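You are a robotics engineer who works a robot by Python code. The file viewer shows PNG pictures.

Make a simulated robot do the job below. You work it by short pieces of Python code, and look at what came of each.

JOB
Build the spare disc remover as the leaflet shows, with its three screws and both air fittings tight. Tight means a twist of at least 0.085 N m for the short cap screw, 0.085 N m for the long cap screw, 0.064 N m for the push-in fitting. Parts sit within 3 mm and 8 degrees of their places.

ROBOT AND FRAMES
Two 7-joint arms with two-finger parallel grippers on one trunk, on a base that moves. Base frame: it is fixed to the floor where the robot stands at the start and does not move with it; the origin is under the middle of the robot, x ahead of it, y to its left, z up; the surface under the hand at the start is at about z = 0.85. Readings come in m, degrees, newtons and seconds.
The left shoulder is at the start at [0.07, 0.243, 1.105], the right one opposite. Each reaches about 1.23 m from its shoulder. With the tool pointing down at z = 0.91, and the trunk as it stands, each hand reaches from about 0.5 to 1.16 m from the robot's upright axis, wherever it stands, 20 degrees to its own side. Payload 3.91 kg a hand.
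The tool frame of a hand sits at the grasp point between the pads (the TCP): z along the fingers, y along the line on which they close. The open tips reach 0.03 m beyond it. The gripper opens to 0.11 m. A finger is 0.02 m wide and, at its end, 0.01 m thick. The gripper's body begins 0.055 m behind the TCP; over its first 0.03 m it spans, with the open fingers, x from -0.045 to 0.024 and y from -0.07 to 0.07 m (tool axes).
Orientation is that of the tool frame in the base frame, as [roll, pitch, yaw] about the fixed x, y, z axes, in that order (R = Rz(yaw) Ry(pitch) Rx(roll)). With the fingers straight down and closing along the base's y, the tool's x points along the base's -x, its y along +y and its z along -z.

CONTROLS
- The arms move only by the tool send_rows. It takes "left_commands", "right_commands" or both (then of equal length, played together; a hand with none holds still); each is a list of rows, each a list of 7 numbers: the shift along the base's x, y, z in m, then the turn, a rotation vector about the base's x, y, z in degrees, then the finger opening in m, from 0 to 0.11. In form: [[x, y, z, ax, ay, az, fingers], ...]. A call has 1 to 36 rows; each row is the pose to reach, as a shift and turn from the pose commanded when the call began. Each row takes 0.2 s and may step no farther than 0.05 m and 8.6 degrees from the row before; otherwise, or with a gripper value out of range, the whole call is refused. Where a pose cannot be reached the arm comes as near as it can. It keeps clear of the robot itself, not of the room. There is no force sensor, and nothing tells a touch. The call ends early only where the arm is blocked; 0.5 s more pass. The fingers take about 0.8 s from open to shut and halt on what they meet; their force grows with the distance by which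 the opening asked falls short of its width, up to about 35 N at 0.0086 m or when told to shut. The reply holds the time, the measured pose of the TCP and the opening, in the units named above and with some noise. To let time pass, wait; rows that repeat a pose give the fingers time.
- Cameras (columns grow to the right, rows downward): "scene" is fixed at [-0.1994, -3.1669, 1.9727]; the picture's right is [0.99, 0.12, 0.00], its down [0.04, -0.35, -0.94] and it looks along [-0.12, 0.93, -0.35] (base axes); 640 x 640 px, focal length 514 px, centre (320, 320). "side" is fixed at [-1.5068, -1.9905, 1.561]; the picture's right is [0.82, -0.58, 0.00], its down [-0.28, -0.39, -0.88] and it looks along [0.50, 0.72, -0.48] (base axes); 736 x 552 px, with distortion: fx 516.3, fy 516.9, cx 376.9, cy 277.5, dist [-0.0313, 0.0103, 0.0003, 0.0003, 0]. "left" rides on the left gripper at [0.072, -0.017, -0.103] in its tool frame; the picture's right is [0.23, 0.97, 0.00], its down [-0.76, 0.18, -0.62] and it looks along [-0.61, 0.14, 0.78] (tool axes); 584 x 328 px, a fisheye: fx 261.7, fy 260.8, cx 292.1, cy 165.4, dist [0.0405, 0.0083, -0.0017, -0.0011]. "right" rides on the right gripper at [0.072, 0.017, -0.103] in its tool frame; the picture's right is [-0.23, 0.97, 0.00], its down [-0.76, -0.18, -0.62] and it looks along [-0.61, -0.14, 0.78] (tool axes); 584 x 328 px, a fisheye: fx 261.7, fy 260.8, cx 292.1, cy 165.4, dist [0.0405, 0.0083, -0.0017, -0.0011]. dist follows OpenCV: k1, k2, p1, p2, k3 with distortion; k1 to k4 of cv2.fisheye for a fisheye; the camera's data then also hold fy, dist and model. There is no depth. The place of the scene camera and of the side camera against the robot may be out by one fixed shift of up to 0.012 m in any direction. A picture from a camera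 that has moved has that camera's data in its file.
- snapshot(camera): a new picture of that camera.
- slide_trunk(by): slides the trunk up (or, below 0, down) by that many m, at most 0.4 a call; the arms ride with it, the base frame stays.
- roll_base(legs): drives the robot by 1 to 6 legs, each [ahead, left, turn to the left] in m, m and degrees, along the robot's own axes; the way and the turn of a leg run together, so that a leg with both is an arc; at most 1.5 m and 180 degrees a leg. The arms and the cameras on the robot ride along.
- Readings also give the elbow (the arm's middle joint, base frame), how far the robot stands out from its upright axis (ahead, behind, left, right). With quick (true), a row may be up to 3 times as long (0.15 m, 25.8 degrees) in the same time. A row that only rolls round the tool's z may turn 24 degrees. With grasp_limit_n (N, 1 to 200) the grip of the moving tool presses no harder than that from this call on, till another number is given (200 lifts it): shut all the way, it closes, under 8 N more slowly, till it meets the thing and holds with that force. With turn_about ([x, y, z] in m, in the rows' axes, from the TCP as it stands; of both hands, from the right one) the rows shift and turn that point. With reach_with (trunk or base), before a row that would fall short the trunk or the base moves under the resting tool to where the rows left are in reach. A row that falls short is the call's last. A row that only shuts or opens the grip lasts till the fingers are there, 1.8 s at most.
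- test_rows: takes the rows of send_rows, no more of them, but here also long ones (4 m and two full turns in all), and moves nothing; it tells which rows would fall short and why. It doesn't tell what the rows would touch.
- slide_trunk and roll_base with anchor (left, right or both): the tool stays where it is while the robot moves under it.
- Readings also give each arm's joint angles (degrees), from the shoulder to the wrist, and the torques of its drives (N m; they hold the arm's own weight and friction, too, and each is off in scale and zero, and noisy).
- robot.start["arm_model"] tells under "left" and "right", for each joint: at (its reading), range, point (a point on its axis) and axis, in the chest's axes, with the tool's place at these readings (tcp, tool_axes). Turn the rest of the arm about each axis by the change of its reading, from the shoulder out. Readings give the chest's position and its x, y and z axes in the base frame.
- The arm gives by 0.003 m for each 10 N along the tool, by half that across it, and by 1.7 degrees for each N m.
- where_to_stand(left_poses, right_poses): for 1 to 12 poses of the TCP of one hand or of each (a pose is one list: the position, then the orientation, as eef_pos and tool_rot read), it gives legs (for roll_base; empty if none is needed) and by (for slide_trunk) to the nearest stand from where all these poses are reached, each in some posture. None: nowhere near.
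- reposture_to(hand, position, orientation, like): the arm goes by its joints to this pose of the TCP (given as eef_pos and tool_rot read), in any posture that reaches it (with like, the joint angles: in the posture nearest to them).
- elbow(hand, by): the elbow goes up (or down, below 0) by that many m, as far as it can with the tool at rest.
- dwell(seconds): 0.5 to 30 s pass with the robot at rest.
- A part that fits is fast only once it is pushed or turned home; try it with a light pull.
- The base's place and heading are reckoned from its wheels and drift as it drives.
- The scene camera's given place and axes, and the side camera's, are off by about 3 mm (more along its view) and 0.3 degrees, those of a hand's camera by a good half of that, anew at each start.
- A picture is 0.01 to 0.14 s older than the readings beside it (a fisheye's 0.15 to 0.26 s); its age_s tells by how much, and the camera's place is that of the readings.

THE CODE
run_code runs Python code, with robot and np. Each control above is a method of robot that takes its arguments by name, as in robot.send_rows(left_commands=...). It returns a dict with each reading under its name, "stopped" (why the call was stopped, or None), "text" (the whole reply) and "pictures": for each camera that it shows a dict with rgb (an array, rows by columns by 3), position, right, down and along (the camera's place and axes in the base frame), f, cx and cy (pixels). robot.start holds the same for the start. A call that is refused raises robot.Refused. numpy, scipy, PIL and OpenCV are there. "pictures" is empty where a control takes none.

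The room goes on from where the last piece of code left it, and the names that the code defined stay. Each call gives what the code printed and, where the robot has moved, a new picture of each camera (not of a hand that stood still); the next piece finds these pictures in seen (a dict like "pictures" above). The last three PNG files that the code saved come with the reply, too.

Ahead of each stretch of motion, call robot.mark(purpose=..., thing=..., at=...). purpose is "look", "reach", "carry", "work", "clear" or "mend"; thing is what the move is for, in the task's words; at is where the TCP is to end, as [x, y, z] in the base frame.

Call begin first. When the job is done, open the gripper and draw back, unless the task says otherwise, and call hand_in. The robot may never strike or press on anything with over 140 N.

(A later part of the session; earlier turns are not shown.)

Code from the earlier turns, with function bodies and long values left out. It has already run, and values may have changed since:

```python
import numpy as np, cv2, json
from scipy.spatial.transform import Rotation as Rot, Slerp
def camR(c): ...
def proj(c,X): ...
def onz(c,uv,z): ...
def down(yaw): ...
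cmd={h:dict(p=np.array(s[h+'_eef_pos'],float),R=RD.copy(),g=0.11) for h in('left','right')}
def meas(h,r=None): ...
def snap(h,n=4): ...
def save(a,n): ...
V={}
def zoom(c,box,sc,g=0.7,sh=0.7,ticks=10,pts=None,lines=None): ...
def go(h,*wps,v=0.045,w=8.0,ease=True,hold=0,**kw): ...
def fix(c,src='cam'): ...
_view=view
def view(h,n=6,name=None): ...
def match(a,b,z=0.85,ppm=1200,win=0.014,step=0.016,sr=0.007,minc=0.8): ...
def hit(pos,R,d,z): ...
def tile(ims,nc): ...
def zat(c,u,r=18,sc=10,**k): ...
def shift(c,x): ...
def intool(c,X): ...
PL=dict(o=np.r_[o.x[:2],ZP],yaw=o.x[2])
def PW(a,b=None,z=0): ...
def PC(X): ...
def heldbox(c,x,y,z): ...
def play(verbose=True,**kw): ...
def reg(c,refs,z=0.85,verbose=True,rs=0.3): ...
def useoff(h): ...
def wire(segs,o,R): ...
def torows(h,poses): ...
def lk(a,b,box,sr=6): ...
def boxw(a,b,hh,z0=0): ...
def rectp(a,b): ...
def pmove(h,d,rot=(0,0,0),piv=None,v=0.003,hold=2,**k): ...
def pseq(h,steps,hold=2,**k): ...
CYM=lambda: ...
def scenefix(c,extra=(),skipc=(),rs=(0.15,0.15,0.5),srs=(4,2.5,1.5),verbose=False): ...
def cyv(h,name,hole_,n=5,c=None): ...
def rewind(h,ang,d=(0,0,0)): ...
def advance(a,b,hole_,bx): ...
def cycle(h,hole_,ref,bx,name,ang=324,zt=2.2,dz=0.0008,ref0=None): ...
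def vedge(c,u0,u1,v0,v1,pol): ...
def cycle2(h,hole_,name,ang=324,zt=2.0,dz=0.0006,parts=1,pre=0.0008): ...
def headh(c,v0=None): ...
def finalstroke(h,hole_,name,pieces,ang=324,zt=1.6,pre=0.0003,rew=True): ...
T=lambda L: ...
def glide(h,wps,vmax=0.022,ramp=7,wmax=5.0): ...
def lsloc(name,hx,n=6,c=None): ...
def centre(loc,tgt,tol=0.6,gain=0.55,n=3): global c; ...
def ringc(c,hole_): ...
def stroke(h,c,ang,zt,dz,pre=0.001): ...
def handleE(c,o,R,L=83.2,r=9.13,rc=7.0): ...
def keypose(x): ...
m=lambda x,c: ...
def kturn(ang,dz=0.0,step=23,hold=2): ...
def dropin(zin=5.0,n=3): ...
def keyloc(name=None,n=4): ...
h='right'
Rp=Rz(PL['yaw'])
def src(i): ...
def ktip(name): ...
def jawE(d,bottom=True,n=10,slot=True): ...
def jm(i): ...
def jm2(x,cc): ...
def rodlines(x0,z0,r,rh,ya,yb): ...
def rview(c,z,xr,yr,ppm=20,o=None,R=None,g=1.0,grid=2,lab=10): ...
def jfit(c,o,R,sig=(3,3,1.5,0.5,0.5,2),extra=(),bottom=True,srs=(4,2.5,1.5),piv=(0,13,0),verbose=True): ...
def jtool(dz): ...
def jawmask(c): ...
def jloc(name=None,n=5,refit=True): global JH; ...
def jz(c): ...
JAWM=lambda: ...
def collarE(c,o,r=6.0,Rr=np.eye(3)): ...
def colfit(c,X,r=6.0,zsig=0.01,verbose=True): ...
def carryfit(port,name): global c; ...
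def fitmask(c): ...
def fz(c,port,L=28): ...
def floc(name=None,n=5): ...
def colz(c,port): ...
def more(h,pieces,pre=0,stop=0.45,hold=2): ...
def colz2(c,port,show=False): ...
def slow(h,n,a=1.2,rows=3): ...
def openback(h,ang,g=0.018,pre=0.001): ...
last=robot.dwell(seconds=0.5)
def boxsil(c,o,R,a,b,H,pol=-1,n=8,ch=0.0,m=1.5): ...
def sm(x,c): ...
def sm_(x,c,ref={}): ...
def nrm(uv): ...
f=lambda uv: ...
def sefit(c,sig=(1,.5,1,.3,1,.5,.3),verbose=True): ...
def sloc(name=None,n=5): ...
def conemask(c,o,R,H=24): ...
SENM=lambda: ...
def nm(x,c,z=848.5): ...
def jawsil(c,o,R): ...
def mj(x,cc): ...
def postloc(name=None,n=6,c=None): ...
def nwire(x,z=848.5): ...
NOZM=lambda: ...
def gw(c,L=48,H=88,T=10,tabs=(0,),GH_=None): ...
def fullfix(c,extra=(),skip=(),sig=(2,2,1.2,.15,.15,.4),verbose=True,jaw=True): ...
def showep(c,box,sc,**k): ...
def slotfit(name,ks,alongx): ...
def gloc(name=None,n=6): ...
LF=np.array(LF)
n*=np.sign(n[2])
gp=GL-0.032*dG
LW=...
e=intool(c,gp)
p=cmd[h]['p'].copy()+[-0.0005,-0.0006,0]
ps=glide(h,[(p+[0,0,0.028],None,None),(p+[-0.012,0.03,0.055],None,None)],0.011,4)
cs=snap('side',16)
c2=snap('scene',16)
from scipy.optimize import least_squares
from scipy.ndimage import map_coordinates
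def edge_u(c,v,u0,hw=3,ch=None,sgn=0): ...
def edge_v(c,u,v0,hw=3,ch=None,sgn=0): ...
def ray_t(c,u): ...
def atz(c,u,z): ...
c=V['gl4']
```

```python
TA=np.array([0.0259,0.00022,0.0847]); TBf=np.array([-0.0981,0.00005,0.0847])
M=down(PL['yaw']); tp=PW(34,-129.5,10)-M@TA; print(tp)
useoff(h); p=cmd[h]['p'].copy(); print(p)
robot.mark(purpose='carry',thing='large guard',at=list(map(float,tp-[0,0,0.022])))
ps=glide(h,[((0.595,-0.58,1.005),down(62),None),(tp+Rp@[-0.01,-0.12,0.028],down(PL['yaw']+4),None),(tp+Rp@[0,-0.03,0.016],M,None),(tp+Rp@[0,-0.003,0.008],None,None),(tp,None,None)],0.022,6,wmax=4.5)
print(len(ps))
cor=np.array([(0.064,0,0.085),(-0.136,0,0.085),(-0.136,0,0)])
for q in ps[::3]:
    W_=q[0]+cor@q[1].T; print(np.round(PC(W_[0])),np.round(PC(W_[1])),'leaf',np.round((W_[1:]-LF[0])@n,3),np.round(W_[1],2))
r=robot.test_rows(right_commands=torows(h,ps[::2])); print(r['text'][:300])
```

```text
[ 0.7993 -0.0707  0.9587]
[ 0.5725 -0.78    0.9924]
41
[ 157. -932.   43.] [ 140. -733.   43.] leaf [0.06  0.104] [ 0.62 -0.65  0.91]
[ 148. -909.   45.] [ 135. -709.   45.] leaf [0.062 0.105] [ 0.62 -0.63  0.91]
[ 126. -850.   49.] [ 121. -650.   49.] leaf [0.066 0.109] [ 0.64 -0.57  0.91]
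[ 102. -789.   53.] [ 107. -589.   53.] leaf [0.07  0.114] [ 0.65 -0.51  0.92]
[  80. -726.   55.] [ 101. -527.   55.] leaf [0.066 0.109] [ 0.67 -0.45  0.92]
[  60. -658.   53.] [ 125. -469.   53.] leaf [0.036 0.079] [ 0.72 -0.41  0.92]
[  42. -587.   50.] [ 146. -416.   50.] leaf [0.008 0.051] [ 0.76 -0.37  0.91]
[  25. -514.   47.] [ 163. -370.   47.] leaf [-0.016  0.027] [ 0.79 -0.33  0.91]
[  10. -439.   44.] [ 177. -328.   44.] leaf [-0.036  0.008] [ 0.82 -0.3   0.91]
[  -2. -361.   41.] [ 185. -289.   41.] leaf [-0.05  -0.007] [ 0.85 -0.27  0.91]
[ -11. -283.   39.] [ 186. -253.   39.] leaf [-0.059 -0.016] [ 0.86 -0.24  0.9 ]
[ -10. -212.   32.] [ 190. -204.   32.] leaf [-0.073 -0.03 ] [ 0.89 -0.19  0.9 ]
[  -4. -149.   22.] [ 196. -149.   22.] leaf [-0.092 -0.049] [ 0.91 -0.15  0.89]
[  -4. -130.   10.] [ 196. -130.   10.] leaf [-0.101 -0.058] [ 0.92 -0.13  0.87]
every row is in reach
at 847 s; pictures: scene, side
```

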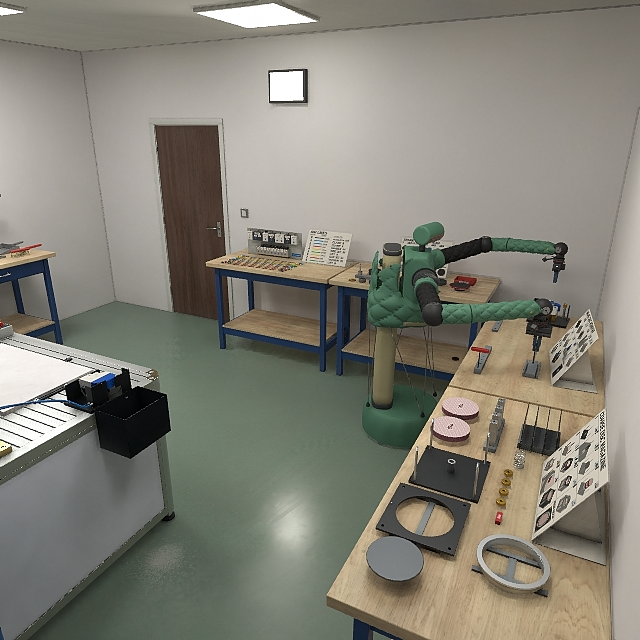

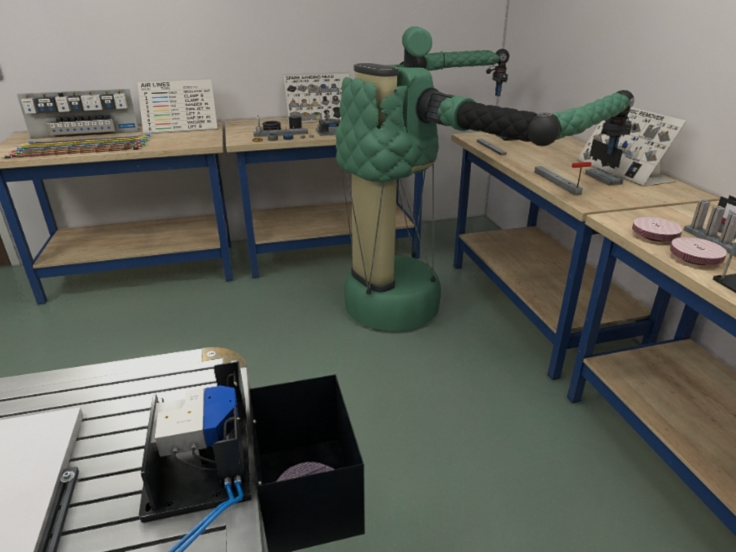

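```python
ps=glide(h,[((0.595,-0.58,1.005),down(60),None),(tp+Rp@[-0.01,-0.12,0.028],down(PL['yaw']+4),None),(tp+Rp@[0,-0.03,0.016],M,None),(tp+Rp@[0,-0.003,0.008],None,None),(tp,None,None)],0.027,6,wmax=5.5)
print(len(ps))
assert len(ps)<=35
play(right=ps+[ps[-1]]*min(2,36-len(ps)))
def gmask2(c): return [heldbox(c,(-.138,.066),(-.0035,.0045),(-.004,.086))]
c=fix(_view(h,14,'gl5')); print('pre',PC(c['p']+c['M']@TA)); fullfix(c,gmask2(c),verbose=True)
print(PC(c['p']+c['M']@TA),PC(c['p']+c['M']@TBf),lk(V['gl4'],c,(244,13,262,30)),last['right_opening'],last['right_joint torques'])
sl=[np.array([PW(x0+a,-129+b,0) for a,b in rectp(30.1,6.1)*2]) for x0 in(34,158)]
tw=[wire(boxw(29.5,5,0,11.8),c['p']+c['M']@TA,c['M']@np.diag([-1.,1,-1]))]
save(tile([zoom(c,(235,0,315,125),8,g=0.5,lines=[sl]+tw),zoom(c,(235,0,315,125),8,g=0.5)],2),'a.png')
cL=fix(_view('left',12,'lg2')); save(zoom(cL,(0,0,150,130),7,g=0.5,lines=[sl]+tw),'b.png')
```

```text
35
right pos [ 0.8001 -0.0718  0.959 ] err mm [ 0.8 -1.1  0.3] rot err [ 0.2 -0.1  0.1] open 0.0058 q [83.5, 32.4, -76.7, 98.2, 85.3, -100.1, 89.4] t 854.6
pre [  34.4962 -129.0274   10.3623]
mfit [-2.81 -1.06  1.12  0.04 -0.07  0.34] 
  sd [0.92 0.82 0.52 0.12 0.13 0.31] n [1, 5, 13] med 0.16 out 0
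[  32.6268 -130.6938   11.5062] [ 156.6248 -129.9655   11.6318] (array([-0.8223, -1.1567]), np.float32(0.65536565)) 0.0058 [55.64, 0.31, 19.12, 1.84, 0.34, -0.03, -0.12]
at 855 s; pictures: scene, right, side, a.png, b.png
```

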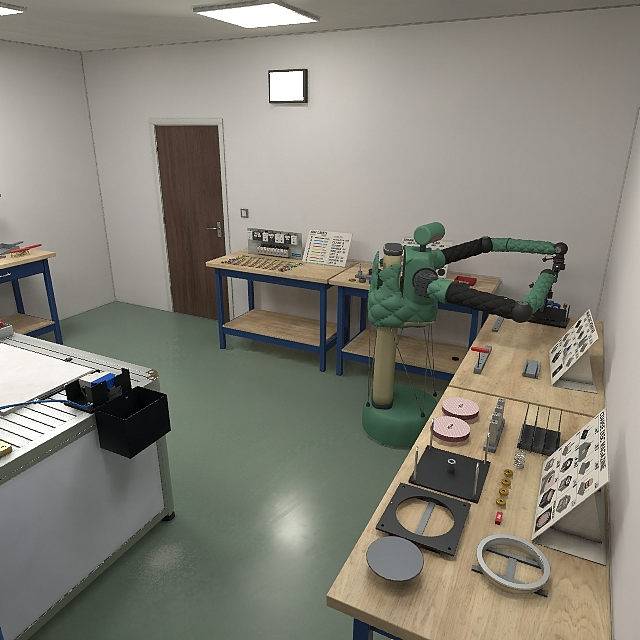

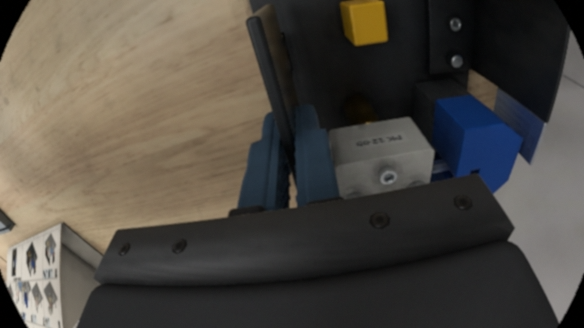

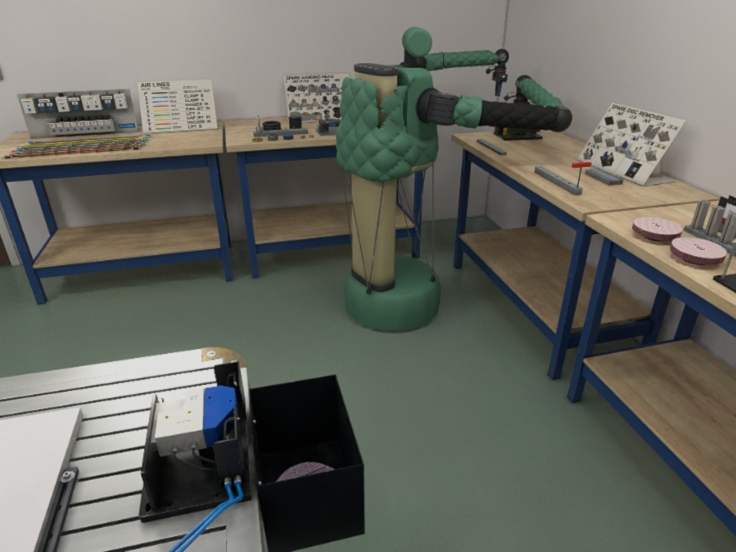

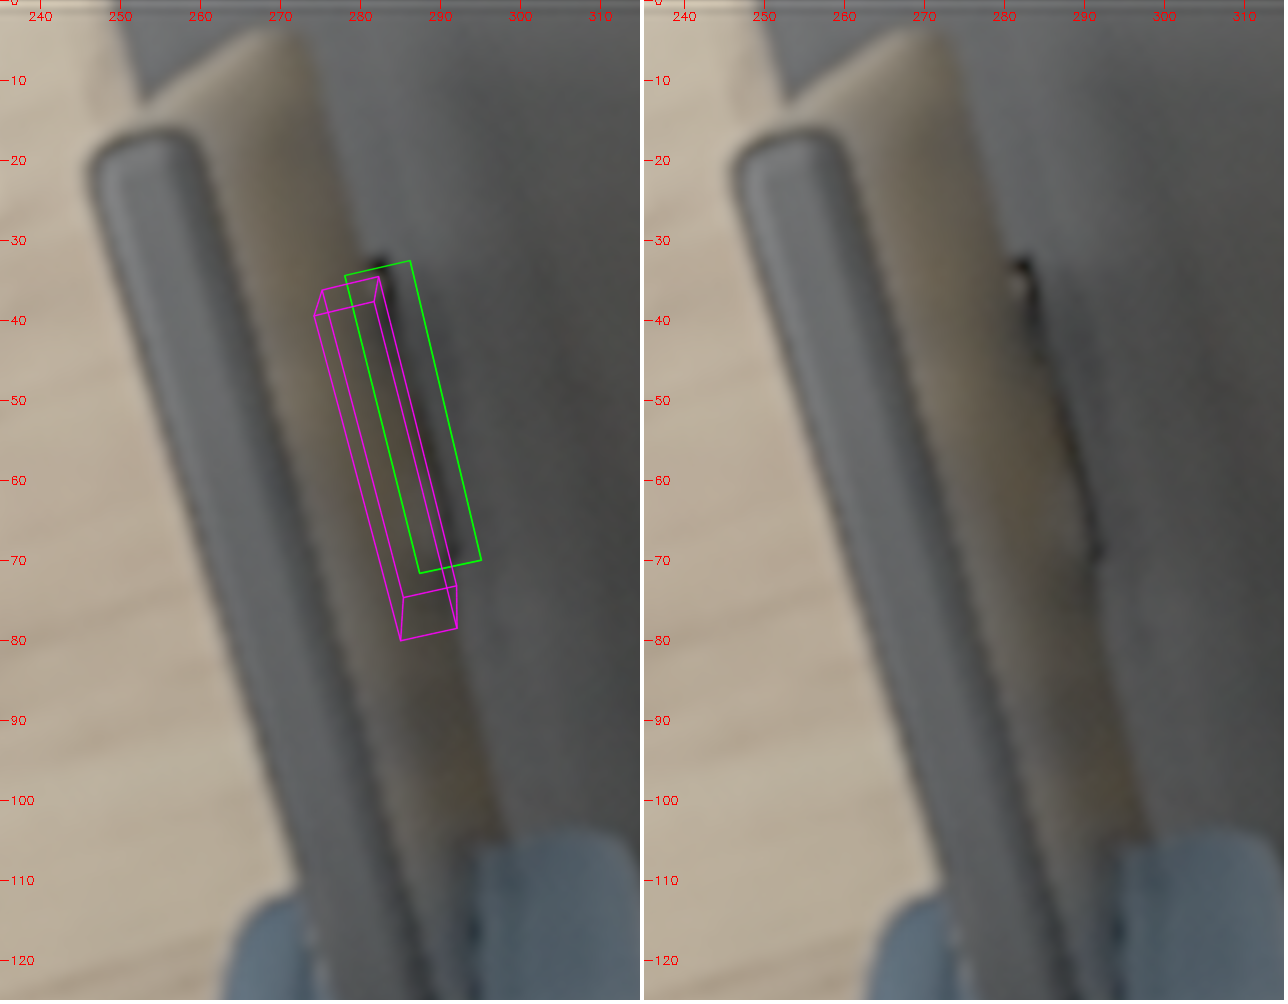

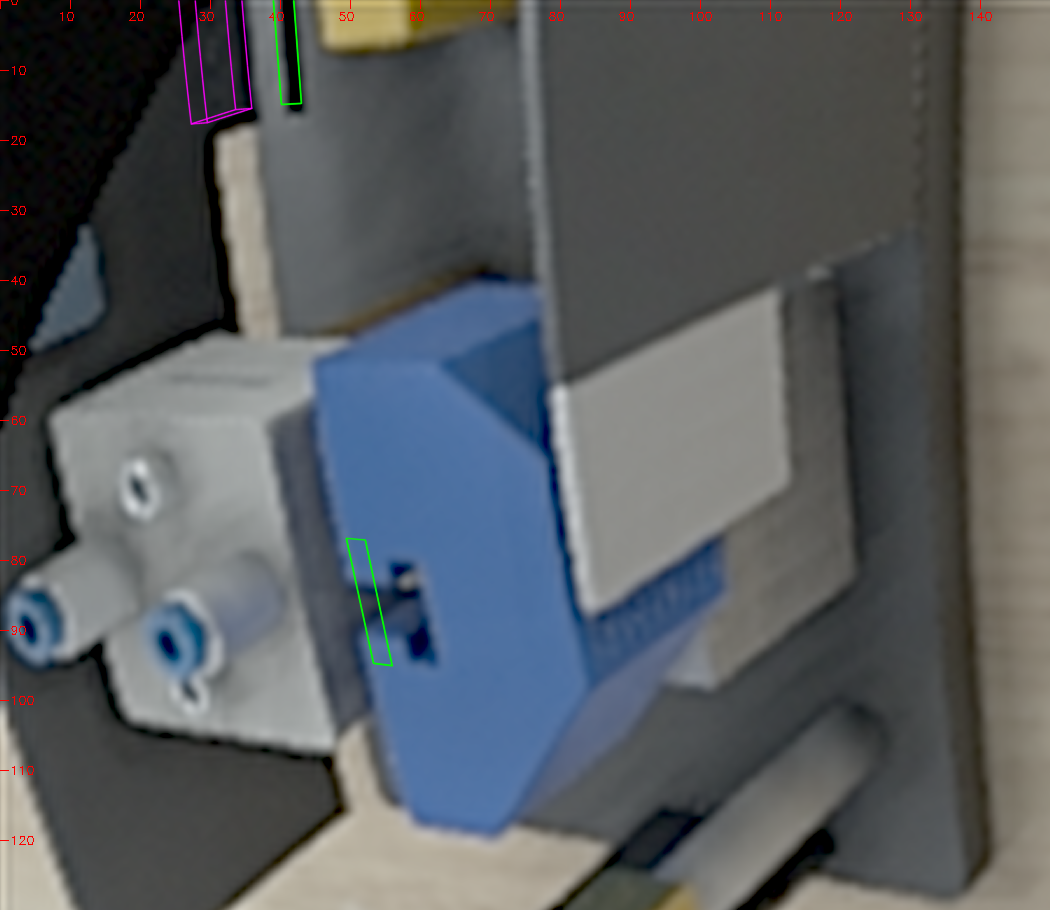

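```python
c=fix(_view(h,20,'gl5')); P0=PC(c['p']+c['M']@TA); print('raw',P0,PC(c['p']+c['M']@TBf))
Xb=PW(40,-215,-14.5); L=[]
for k,cc in V.items():
    if 'position' not in cc or k=='gl5': continue
    u=proj(cc,Xb)[0]; d=np.linalg.norm(cc['position']-Xb)
    if 25<u[0]<560 and 10<u[1]<190 and (Xb-cc['position'])@cc['along']>0.02 and d<0.36: L.append((round(d,3),k,np.round(u).tolist(),cc.get('reg'),'ep' in cc,cc.get('h'),round(float(np.degrees(np.arctan2(-cc['M'][1,0],-cc['M'][0,0])))) if 'M' in cc else None))
L.sort(); print(len(L)); 
for l in L[:70]: print(l)
```

```text
raw [  34.4962 -129.0274   10.3623] [ 158.4964 -129.0369   10.3881]
50
(np.float64(0.226), 'sp14', [107.0, 82.0], None, True, 'right', -24)
(np.float64(0.226), 'sp7', [87.0, 41.0], None, True, 'right', -24)
(np.float64(0.227), 'sp15', [107.0, 83.0], None, True, 'right', -24)
(np.float64(0.229), 'sp13', [109.0, 81.0], None, True, 'right', -24)
(np.float64(0.229), 'sp6', [90.0, 40.0], None, True, 'right', -24)
(np.float64(0.229), 'sp8', [90.0, 44.0], None, False, 'right', -25)
(np.float64(0.235), 'sp11', [116.0, 75.0], None, True, 'right', -24)
(np.float64(0.236), 'sp12', [114.0, 77.0], None, True, 'right', -24)
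(np.float64(0.236), 'sp5', [97.0, 37.0], None, True, 'right', -24)
(np.float64(0.24), 'sp4', [101.0, 38.0], None, True, 'right', -24)
(np.float64(0.257), 'bk2', [363.0, 152.0], True, True, 'left', 65)
(np.float64(0.257), 'bk3', [364.0, 152.0], True, True, 'left', 65)
(np.float64(0.274), 'lv7', [145.0, 47.0], None, False, 'left', -46)
(np.float64(0.275), 'lv3', [147.0, 46.0], None, False, 'left', -46)
(np.float64(0.275), 'lv4', [146.0, 49.0], None, False, 'left', -46)
(np.float64(0.275), 'lv5', [145.0, 49.0], None, False, 'left', -46)
(np.float64(0.276), 'lv1', [148.0, 47.0], None, True, 'left', -46)
(np.float64(0.276), 'lv6', [146.0, 48.0], None, False, 'left', -46)
(np.float64(0.278), 'bl5r', [47.0, 85.0], None, True, 'right', -24)
(np.float64(0.278), 'bl7', [47.0, 85.0], None, True, 'right', -24)
(np.float64(0.287), 'bk1', [364.0, 111.0], True, True, 'left', 66)
(np.float64(0.288), 'bl6', [58.0, 78.0], None, True, 'right', -24)
(np.float64(0.292), 'bl5', [64.0, 75.0], None, True, 'right', -25)
(np.float64(0.295), 'bl4', [65.0, 69.0], None, True, 'right', -24)
(np.float64(0.3), 'lv5a', [174.0, 127.0], None, False, 'left', -82)
(np.float64(0.3), 'lv6a', [174.0, 128.0], None, False, 'left', -82)
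(np.float64(0.3), 'lv7a', [176.0, 127.0], None, False, 'left', -82)
(np.float64(0.301), 'lv4a', [175.0, 125.0], None, False, 'left', -82)
(np.float64(0.302), 'lv2', [175.0, 125.0], None, False, 'left', -82)
(np.float64(0.306), 'plate1', [134.0, 43.0], None, False, 'left', -25)
(np.float64(0.306), 'plate1b', [134.0, 43.0], None, True, 'left', -25)
(np.float64(0.309), 'fb7', [234.0, 165.0], None, True, 'right', -102)
(np.float64(0.31), 'fb11', [235.0, 164.0], None, True, 'right', -102)
(np.float64(0.311), 'fa12', [147.0, 115.0], None, True, 'right', -52)
(np.float64(0.311), 'fb12', [235.0, 164.0], None, False, 'right', -102)
(np.float64(0.312), 'fb6', [317.0, 174.0], None, True, 'right', -146)
(np.float64(0.314), 'fb8', [317.0, 173.0], None, False, 'right', -145)
(np.float64(0.315), 'fb10', [317.0, 173.0], None, True, 'right', -146)
(np.float64(0.315), 'fb9', [316.0, 174.0], None, True, 'right', -146)
(np.float64(0.322), 'fb5', [318.0, 167.0], None, False, 'right', -146)
(np.float64(0.335), 'fa6', [240.0, 189.0], None, True, 'right', -103)
(np.float64(0.336), 'fa10', [238.0, 188.0], None, True, 'right', -102)
(np.float64(0.336), 'fa7', [337.0, 188.0], None, True, 'right', -146)
(np.float64(0.337), 'bk4', [73.0, 56.0], None, True, 'left', -25)
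(np.float64(0.337), 'fa14', [336.0, 189.0], None, True, 'right', -146)
(np.float64(0.337), 'fa5', [337.0, 190.0], None, True, 'right', -146)
(np.float64(0.338), 'fa9', [337.0, 189.0], None, True, 'right', -146)
(np.float64(0.342), 'fa8', [240.0, 188.0], None, True, 'right', -103)
(np.float64(0.346), 'fa4', [337.0, 185.0], None, False, 'right', -146)
(np.float64(0.35), 'lt10', [317.0, 177.0], None, False, 'right', -147)
at 855 s; pictures: none, as the robot has not moved
```

```python
def bmask(a):
    """copy of a with everything but bench-coloured pixels flattened"""
    return a
res=[]
def match2(a,b,z):
    m=match(a,b,z,minc=0.7,step=0.012)
    if m is None: return None
    X=hit(a['position'],camR(a),m[0],z); q=np.array([PC(x) for x in X]); k=(q[:,1]<-170)
    return (X[k],m[1][k],m[2][k]) if k.sum()>4 else None
def reg2(c,refs,z=0.8495,rs=(0.15,0.15,0.5),verbose=True):
    Ms=[m for m in (match2(a,c,z) for a in refs) if m is not None]
    if not Ms: print('none'); return None
    Xa,db,W=[np.concatenate(x) for x in zip(*Ms)]
    def f(x): return np.r_[np.einsum('nij,nj->ni',W,hit(c['position']+x[:3]*1e-3,Rot.from_rotvec(np.radians(x[3:])).as_matrix()@camR(c),db,z)-Xa).ravel(),x[3:]/np.array(rs)]
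    o=least_squares(f,np.zeros(6),loss='soft_l1'); sd=np.sqrt(np.diag(np.linalg.inv(o.jac.T@o.jac))); shift(c,o.x)
    if verbose: print('  reg2',np.round(o.x,2),'sd',np.round(sd,2),'n',len(db),'rms',round(float(np.sqrt(np.mean(o.fun**2))),2))
    return o.x
for k in ['sp14','sp7','sp13','sp11','sp5','sp4','bk2','bk1','bl7','bl5','lv1','plate1b','fb7','fa12','fb10','bk4']:
    cc=fix(dict(c)); print(k,end=''); x=reg2(cc,[V[k]])
    if x is not None:
        a_,b_=PC(cc['p']+cc['M']@TA),PC(cc['p']+cc['M']@TBf); print('     ',np.round(a_,2),np.round(b_-a_,2)); res.append(np.r_[a_,b_-a_])
res=np.array(res); print(np.median(res,0),res.std(0))
```

```text
sp14Traceback (most recent call last):
  File "code316", line 11, in reg2
    Ms=[m for m in (match2(a,c,z) for a in refs) if m is not None]
                   ^^^^^^^^^^^^^^^^^^^^^^^^^^^^^
  File "code316", line 11, in <genexpr>
    Ms=[m for m in (match2(a,c,z) for a in refs) if m is not None]
                    ~~~~~~^^^^^^^
  File "code316", line 8, in match2
    X=hit(a['position'],camR(a),m[0],z); q=np.array([PC(x) for x in X]); k=(q[:,1]<-170)
                                                     ~~^^^
  File "code29", line 12, in PC
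    def PC(X): return (np.array(X)-PL['o'])@Rz(PL['yaw'])*1e3
                       ~~~~~~~~~~~^~~~~~~~
ValueError: operands could not be broadcast together with shapes (2,) (3,)
at 855 s; pictures: none, as the robot has not moved
```

```python
def match2(a,b,z):
    m=match(a,b,z,minc=0.7,step=0.012)
    if m is None: return None
    X=hit(a['position'],camR(a),m[0],z); q=np.array([PC([x[0],x[1],z]) for x in X]); k=(q[:,1]<-170)
    return (X[k],m[1][k],m[2][k]) if k.sum()>4 else None
res=[]
for k in ['sp14','sp7','sp13','sp11','sp5','sp4','bk2','bk1','bl7','bl5','lv1','plate1b','fb7','fa12','fb10','bk4']:
    cc=fix(dict(c)); print(k,end=''); x=reg2(cc,[V[k]])
    if x is not None:
        a_,b_=PC(cc['p']+cc['M']@TA),PC(cc['p']+cc['M']@TBf); print('     ',np.round(a_,2),np.round(b_-a_,2)); res.append(np.r_[a_,b_-a_])
res=np.array(res); print(np.median(res,0),res.std(0))
c=fix(c)
for v in range(34,72,4):
    im=np.asarray(c['rgb'],np.float32).mean(2); us=np.arange(279+(v-33)*0.24,289+(v-33)*0.24,0.5); pr=map_coordinates(im,[np.full_like(us,v),us],order=3)
    u,g=edge_u(c,v,284+(v-33)*0.24,1.5,sgn=1); print(v,round(u,2),round(g,1),np.round(atz(c,(u,v),95)[:2],2),np.round(pr[::2]).astype(int))
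print(edge_v(c,282.3,32,2,sgn=-1),edge_v(c,291.5,70.5,2,sgn=1))
print(atz(c,(282.3,edge_v(c,282.3,32,2,sgn=-1)[0]),95),atz(c,(291.5,edge_v(c,291.5,70.5,2,sgn=1)[0]),95))
for u in(251,253,255,257): v,g=edge_v(c,u,17-(u-251)*.25,2,sgn=-1); print('  top end',u,round(v,2),np.round(atz(c,(u,v),-3.1)[:2],2))
```

```text
sp14  reg2 [-0.6  -0.07 -2.34  0.07 -0.14  0.69] sd [0.21 0.22 0.18 0.06 0.04 0.02] n 106 rms 0.77
      [  34.48 -128.4     8.07] [123.99   1.48   0.24]
sp7  reg2 [ 0.68  0.46 -3.47 -0.07 -0.05  0.28] sd [0.26 0.25 0.2  0.06 0.06 0.03] n 93 rms 0.73
      [  35.26 -128.25    6.97] [124.    0.6   0.2]
sp13  reg2 [ 0.6   0.28 -1.52  0.03  0.21  0.65] sd [0.2  0.2  0.17 0.06 0.04 0.02] n 112 rms 0.81
      [  34.44 -128.21    8.69] [123.99   1.39  -0.42]
sp11  reg2 [ 0.05  0.25 -1.74  0.01  0.1   0.67] sd [0.15 0.16 0.14 0.04 0.03 0.02] n 137 rms 0.79
      [  34.32 -128.35    8.56] [123.99   1.45  -0.17]
sp5  reg2 [ 0.55  0.49 -2.99 -0.01 -0.06  0.22] sd [0.19 0.19 0.17 0.05 0.04 0.02] n 116 rms 0.77
      [  35.05 -128.13    7.41] [124.     0.47   0.16]
sp4  reg2 [ 0.46  0.33 -3.19 -0.   -0.08  0.3 ] sd [0.18 0.17 0.16 0.05 0.03 0.02] n 126 rms 0.76
      [  35.09 -128.2     7.22] [124.     0.64   0.18]
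bk2  reg2 [ 0.75 -2.32 -1.45  0.12  0.07  0.44] sd [0.12 0.19 0.21 0.06 0.03 0.01] n 134 rms 0.82
      [  35.9  -130.2     8.81] [124.     0.95  -0.22]
bk1  reg2 [ 0.82 -2.28 -1.46  0.13  0.09  0.45] sd [0.16 0.26 0.27 0.08 0.04 0.02] n 103 rms 0.78
      [  35.85 -130.13    8.77] [124.     0.97  -0.28]
bl7  reg2 [ 0.39  0.69 -0.93  0.1   0.03  0.24] sd [0.54 0.55 0.4  0.15 0.13 0.07] n 31 rms 0.77
      [  34.4  -127.79    9.36] [124.     0.51  -0.12]
bl5  reg2 [1.88 1.03 0.06 0.03 0.54 0.15] sd [0.4  0.36 0.23 0.09 0.09 0.04] n 66 rms 0.77
      [  34.19 -127.83   10.09] [124.     0.32  -1.06]
lv1  reg2 [ 1.27 -0.68 -2.72 -0.02 -0.08  0.53] sd [0.09 0.07 0.1  0.02 0.02 0.01] n 215 rms 0.8
      [  36.33 -128.63    7.69] [123.99   1.13   0.19]
plate1b  reg2 [-0.49  0.94 -0.93 -0.16 -0.06  0.41] sd [0.21 0.1  0.18 0.03 0.05 0.01] n 123 rms 0.69
      [  34.17 -128.45    9.57] [124.     0.87   0.3 ]
fb7  reg2 [-0.15  1.21  0.26  0.02  0.01  0.2 ] sd [0.55 0.53 0.65 0.15 0.14 0.07] n 22 rms 0.65
      [  33.85 -127.79   10.61] [124.     0.43  -0.01]
fa12  reg2 [-0.05  1.91 -1.02 -0.13 -0.06 -0.87] sd [0.12 0.11 0.12 0.03 0.02 0.01] n 197 rms 0.79
      [  33.77 -128.29    9.46] [123.99  -1.89   0.27]
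fb10  reg2 [ 0.25  1.07  0.76 -0.06  0.3   0.47] sd [0.54 0.38 0.33 0.07 0.11 0.06] n 53 rms 0.85
      [  33.6  -128.16   10.97] [124.     1.    -0.51]
bk4  reg2 [-1.29 -0.3  -0.09  0.48 -0.26  0.36] sd [0.16 0.15 0.15 0.04 0.04 0.02] n 113 rms 0.76
      [  33.65 -127.8    10.16] [124.     0.78   0.1 ]
[  34.419  -128.2299    8.7876  123.9962    0.8224    0.0464] [0.8194 0.7058 1.1804 0.0037 0.7557 0.3536]
34 283.97 9.6 [39.04  3.26] [23 20 17 13 12 21 27 28 27 27]
38 284.77 7.7 [35.98  3.11] [20 18 15 10 11 18 22 22 21 21]
42 285.17 3.4 [32.95  2.68] [18 15 12 12 15 18 20 19 19 19]
46 287.14 2.9 [29.64  3.37] [19 16 15 14 15 17 19 19 18 18]
50 288.24 4.1 [26.45  3.43] [20 19 16 14 13 16 19 20 20 20]
54 289.14 4.9 [23.27  3.36] [20 19 16 13 11 15 19 20 20 22]
58 290.19 4.9 [20.03  3.41] [21 20 17 14 12 15 19 21 21 22]
62 291.49 3.9 [16.72  3.63] [23 23 22 18 14 15 19 21 21 22]
66 291.96 4.5 [13.51  3.25] [23 23 21 16 13 16 19 21 21 22]
70 292.44 5.2 [10.27  2.87] [18 17 15 13 14 19 22 22 22 22]
(np.float64(31.921163788026675), np.float32(13.023901)) (np.float64(70.20700303162988), np.float32(3.3425617))
[40.8371  2.4627 95.    ] [10.2729  2.1341 95.    ]
  top end 251 16.3 [64.46 -0.01]
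  top end 253 15.83 [64.44  0.72]
  top end 255 15.51 [64.36  1.44]
  top end 257 15.5 [64.17  2.13]
at 855 s; pictures: none, as the robot has not moved
```

```python
c=fix(c); x=np.array([0,0,0,0,0,0.41]); shift(c,x)
a_=PC(c['p']+c['M']@TA); shift(c,np.r_[Rp@(np.array([34.1,-129.0,9.3])-a_),0,0,0]); REF=dict(c); V['gl5']=REF
def lloc(name=None,n=8):
    c=fix(_view(h,n,name)); reg2(c,[REF],rs=(0.25,0.25,1.0),verbose=False); a_,b_=PC(c['p']+c['M']@TA),PC(c['p']+c['M']@TBf)
    te=np.mean([atz(c,(u,edge_v(c,u,17-(u-251)*.25,2,sgn=-1)[0]),-3.1)[0] for u in(251,253,255)])
    print('  near',np.round(a_,2),'far',np.round(b_,2),'roll',round(float(np.degrees((Rp.T@c['M'][:,2])[1])),2),'top end x',round(te,2),'tq',last['right_joint torques'][0],last['right_joint torques'][2:]); return c,a_,b_
c,a_,b_=lloc()
robot.mark(purpose='carry',thing='large guard',at=list(map(float,cmd[h]['p']-[0,0,0.021])))
pmove(h,(0,0,2.8-a_[2]),rot=(0,0,-0.41),piv=TA,v=0.0025)
c,a_,b_=lloc('gl6')
tw=[wire(boxw(29.5,5,0,11.8),c['p']+c['M']@TA,c['M']@np.diag([-1.,1,-1]))]
save(tile([zoom(c,(265,20,305,90),14,g=0.5,lines=[sl]+tw),zoom(c,(265,20,305,90),14,g=0.5)],2),'a.png')
```

```text
near [  34.11 -129.01    9.28] far [ 158.1  -128.14    9.32] roll 0.16 top end x 64.42 tq 55.64 [19.12, 1.84, 0.34, -0.03, -0.12]
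right pos [ 0.7978 -0.0707  0.9523] err mm [-1.4  0.2  0.1] rot err [0.  0.1 0. ] open 0.0058 q [83.0, 32.4, -76.8, 98.4, 85.0, -99.8, 90.1] t 855.7
  near [  33.21 -130.01    1.93] far [ 157.21 -130.34    1.65] roll 0.07 top end x 64.39 tq 56.63 [19.37, 2.81, 0.58, 0.02, -0.17]
at 856 s; pictures: scene, right, side, a.png
```

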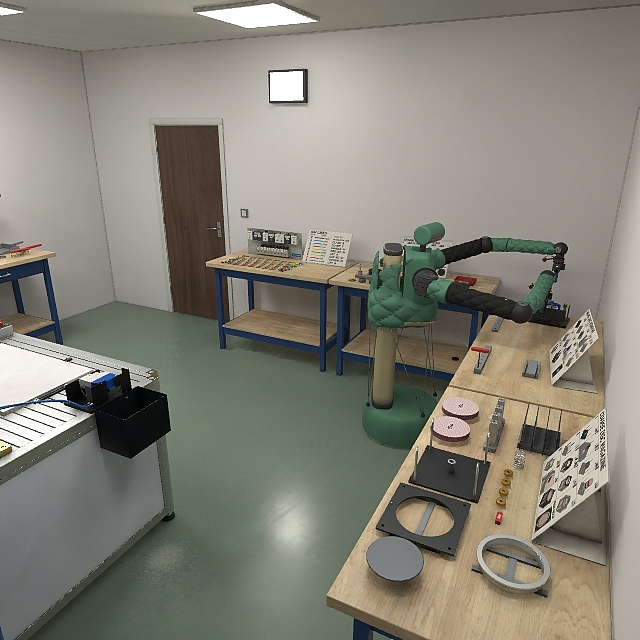

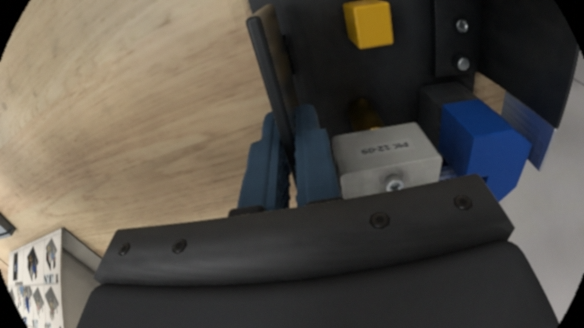

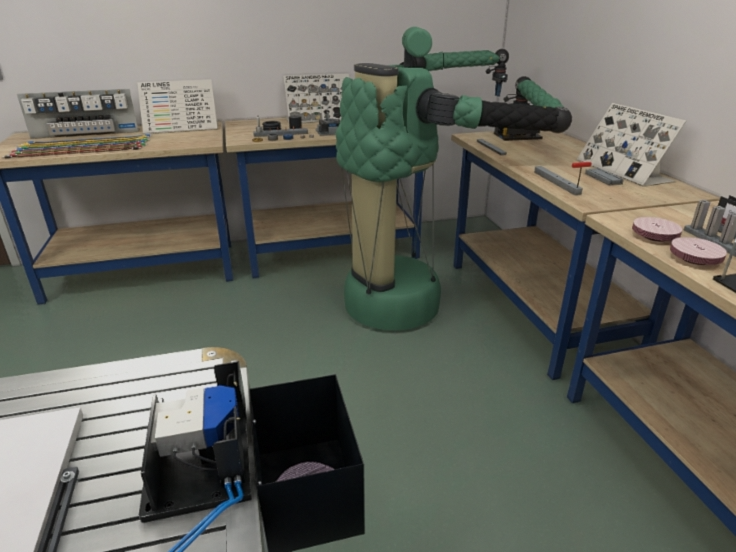

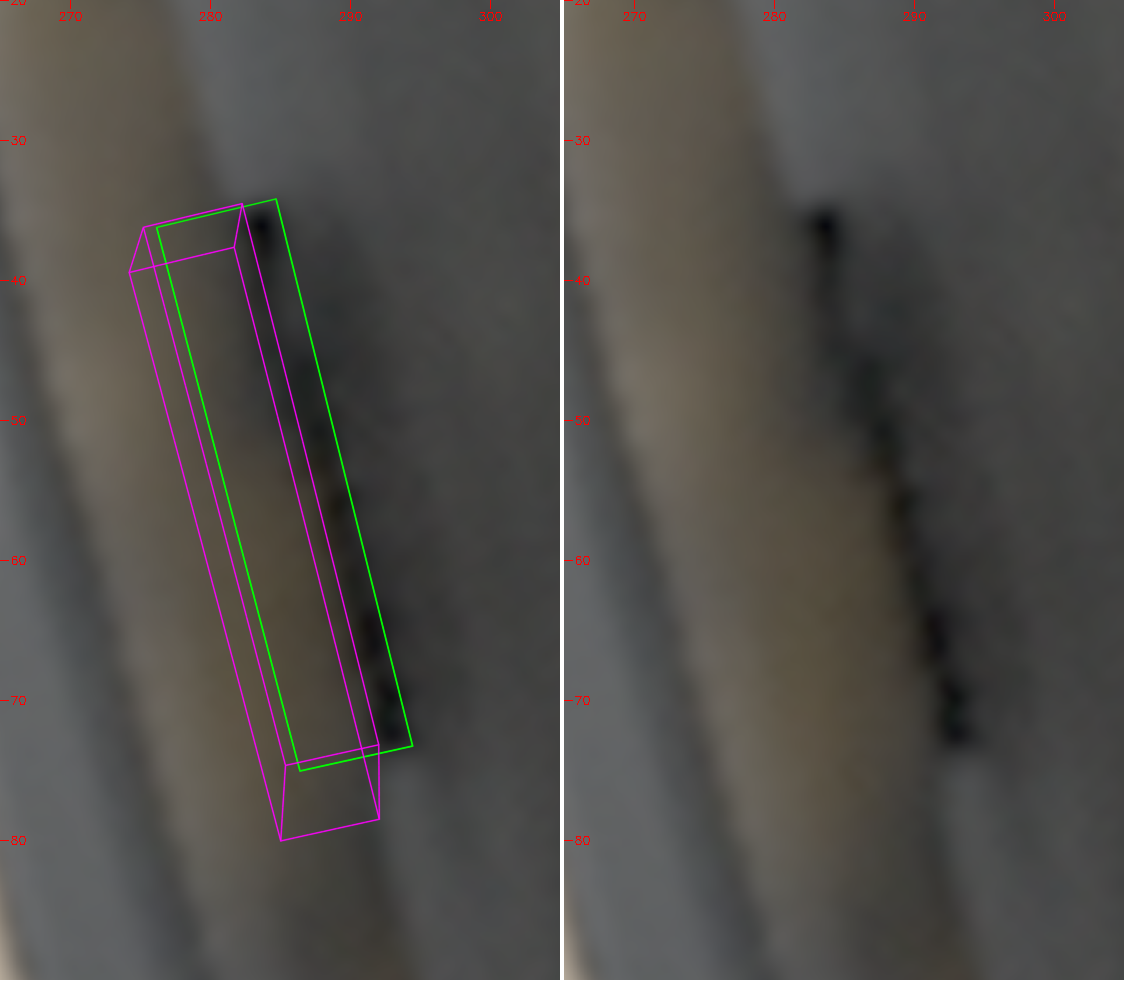

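```python
tgA=np.array([34.05,-129.0])
for i in range(4):
    e=tgA-a_[:2]; ey=-(b_[1]-a_[1])/124*57.3
    if abs(e[0])<0.4 and abs(e[1])<0.35 and abs(b_[1]+129)<0.4: print('lined up'); break
    pmove(h,(e[0]*0.6,e[1]*0.6,0.3 if min(a_[2],b_[2])<1.7 else 0),rot=(0,0,ey*0.6),piv=TA,v=0.003,verbose=False); c,a_,b_=lloc('gl7')
e=tgA-a_[:2]
if abs(e[0])<0.5 and abs(e[1])<0.45 and abs(b_[1]+129)<0.5:
    pseq(h,[((e[0]*0.4,e[1]*0.4,-4.5-a_[2]),1.6)],verbose=False); c,a_,b_=lloc('gl8')
tw=[wire(boxw(29.5,5,0,11.8),c['p']+c['M']@TA,c['M']@np.diag([-1.,1,-1]))]
save(tile([zoom(V['gl7'],(265,20,305,90),14,g=0.5),zoom(c,(265,20,305,90),14,g=0.5)],2),'a.png')
cL=fix(_view('left',12,'lg3')); save(zoom(cL,(0,0,150,130),7,g=0.5),'b.png')
```

```text
near [  34.31 -128.83    2.21] far [ 158.31 -129.11    1.89] roll 0.08 top end x 64.37 tq 55.32 [19.56, 1.66, 0.16, 0.1, -0.07]
lined up
  near [  34.56 -129.69   -3.29] far [ 158.56 -129.93   -3.62] roll 0.09 top end x 64.37 tq 55.1 [19.87, 3.05, 0.26, -0.2, -0.2]
at 858 s; pictures: scene, right, side, a.png, b.png
```

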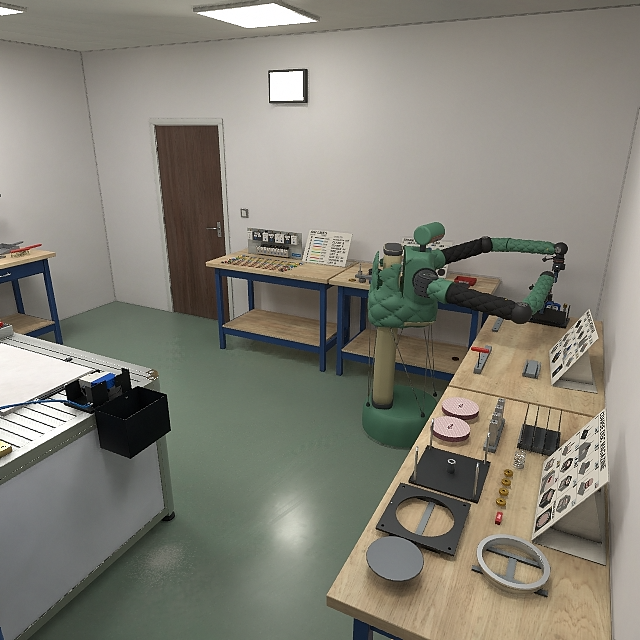

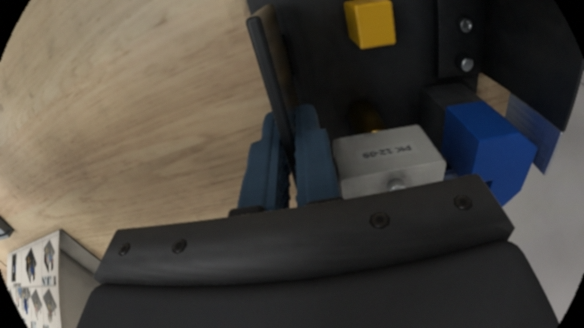

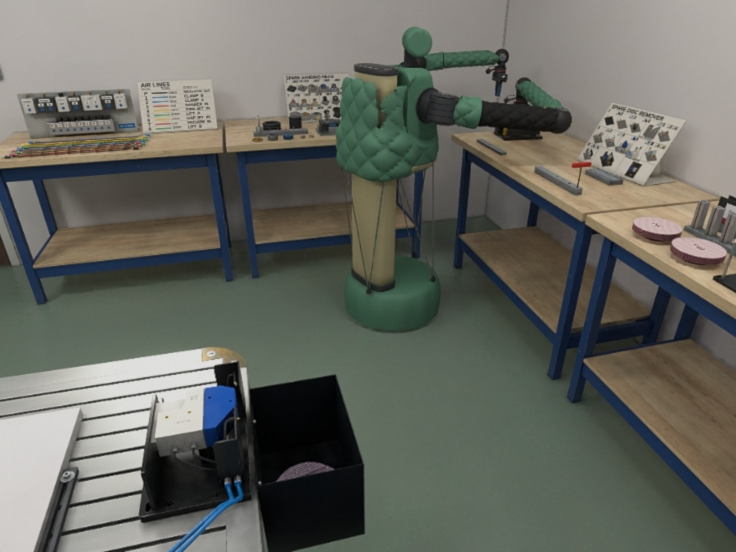

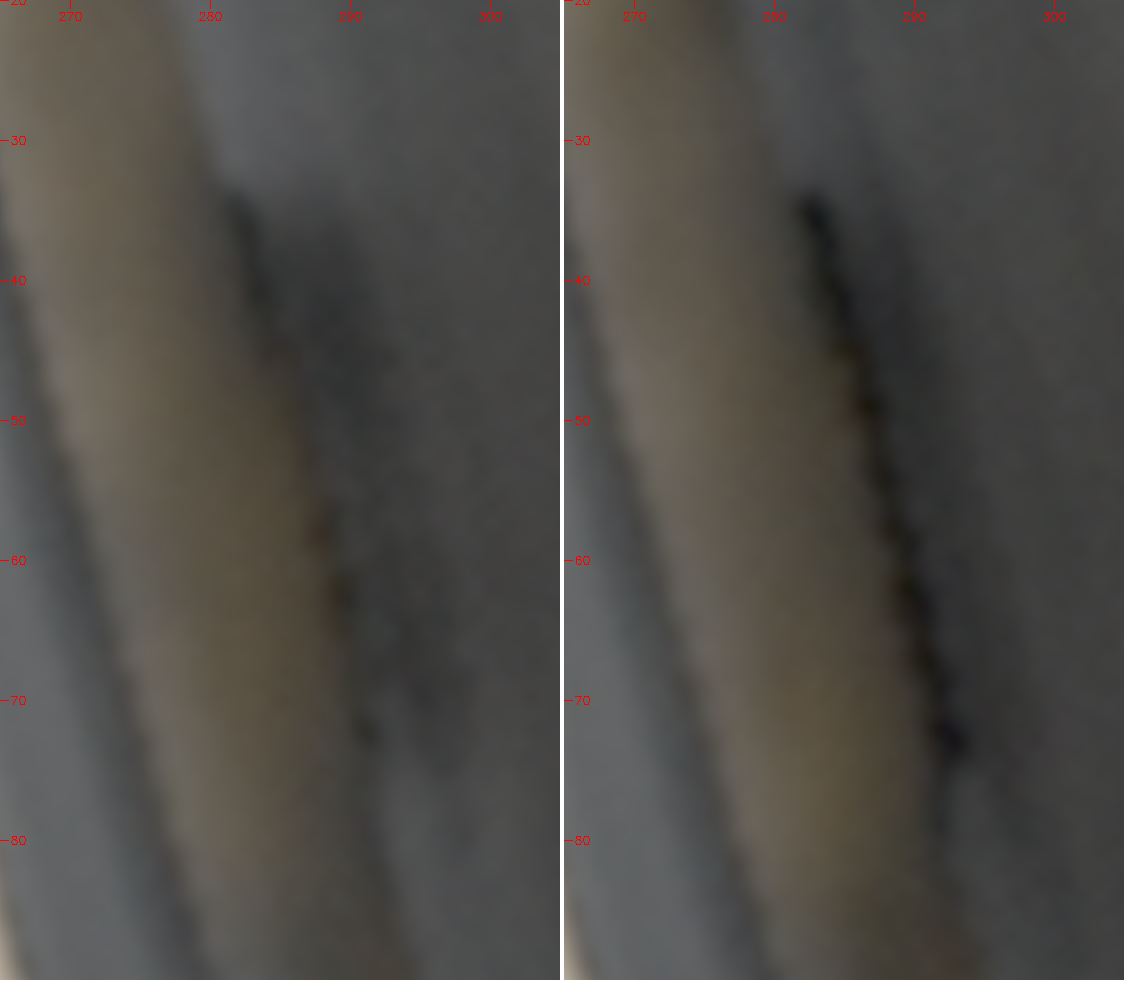

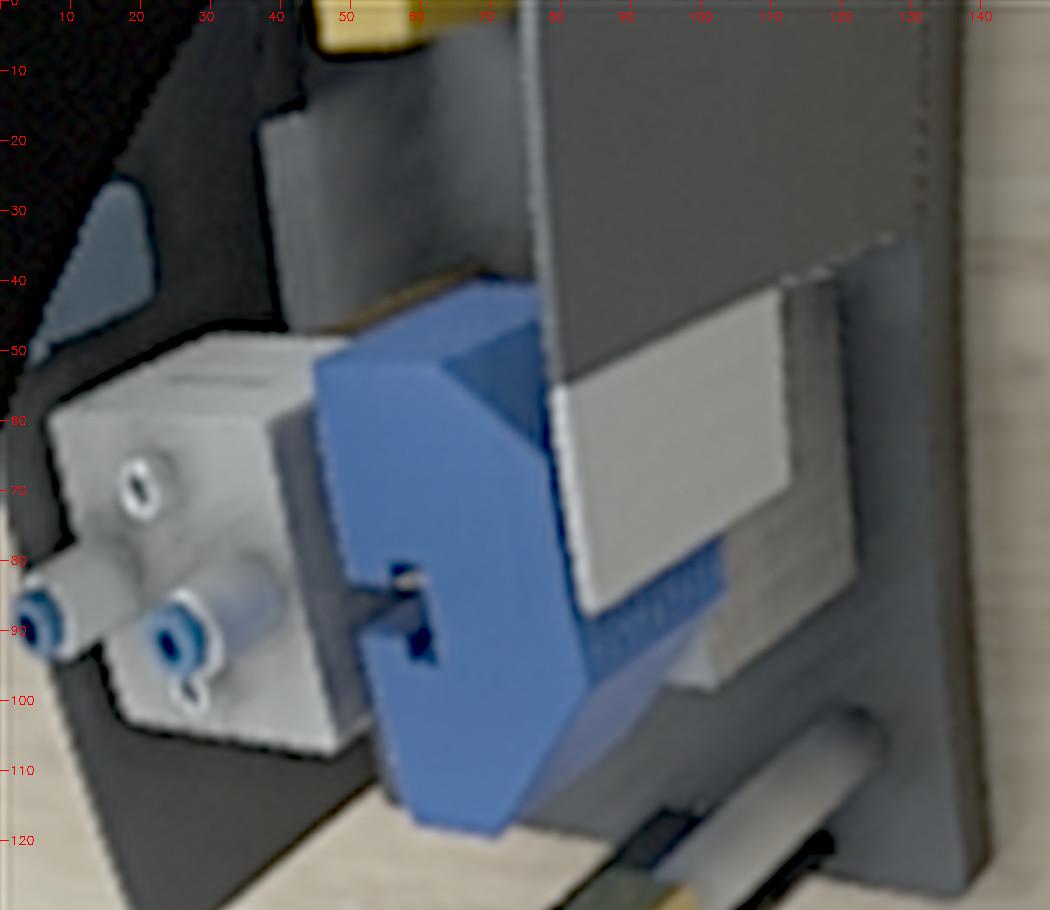

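```python
robot.mark(purpose='work',thing='large guard',at=list(map(float,meas(h)[0]-[0,0,0.0085])))
pseq(h,[((-0.15,0.3,-4),2),((-0.15,0.3,-16),2.5)])
c,a_,b_=lloc('gl9')
cL=fix(_view('left',12,'lg4')); save(tile([zoom(V['lg3'],(0,0,70,130),7,g=0.5),zoom(cL,(0,0,70,130),7,g=0.5)],2),'b.png')
save(tile([zoom(V['gl8'],(240,0,305,110),9,g=0.5),zoom(c,(240,0,305,110),9,g=0.5)],2),'a.png')
```

```text
right pos [ 0.8    -0.0711  0.9365] err mm [ 0.2 -0.9  6.7] rot err [ 0.3 -0.   0.1] open 0.0058 q [81.9, 32.4, -77.1, 98.1, 83.9, -98.9, 89.5] t 860.0
  near [  34.4  -129.62  -13.53] far [ 158.4  -129.5   -13.66] roll 0.34 top end x 64.35 tq 45.01 [9.84, -0.1, 0.0, -0.27, -0.02]
at 860 s; pictures: scene, right, side, b.png, a.png
```

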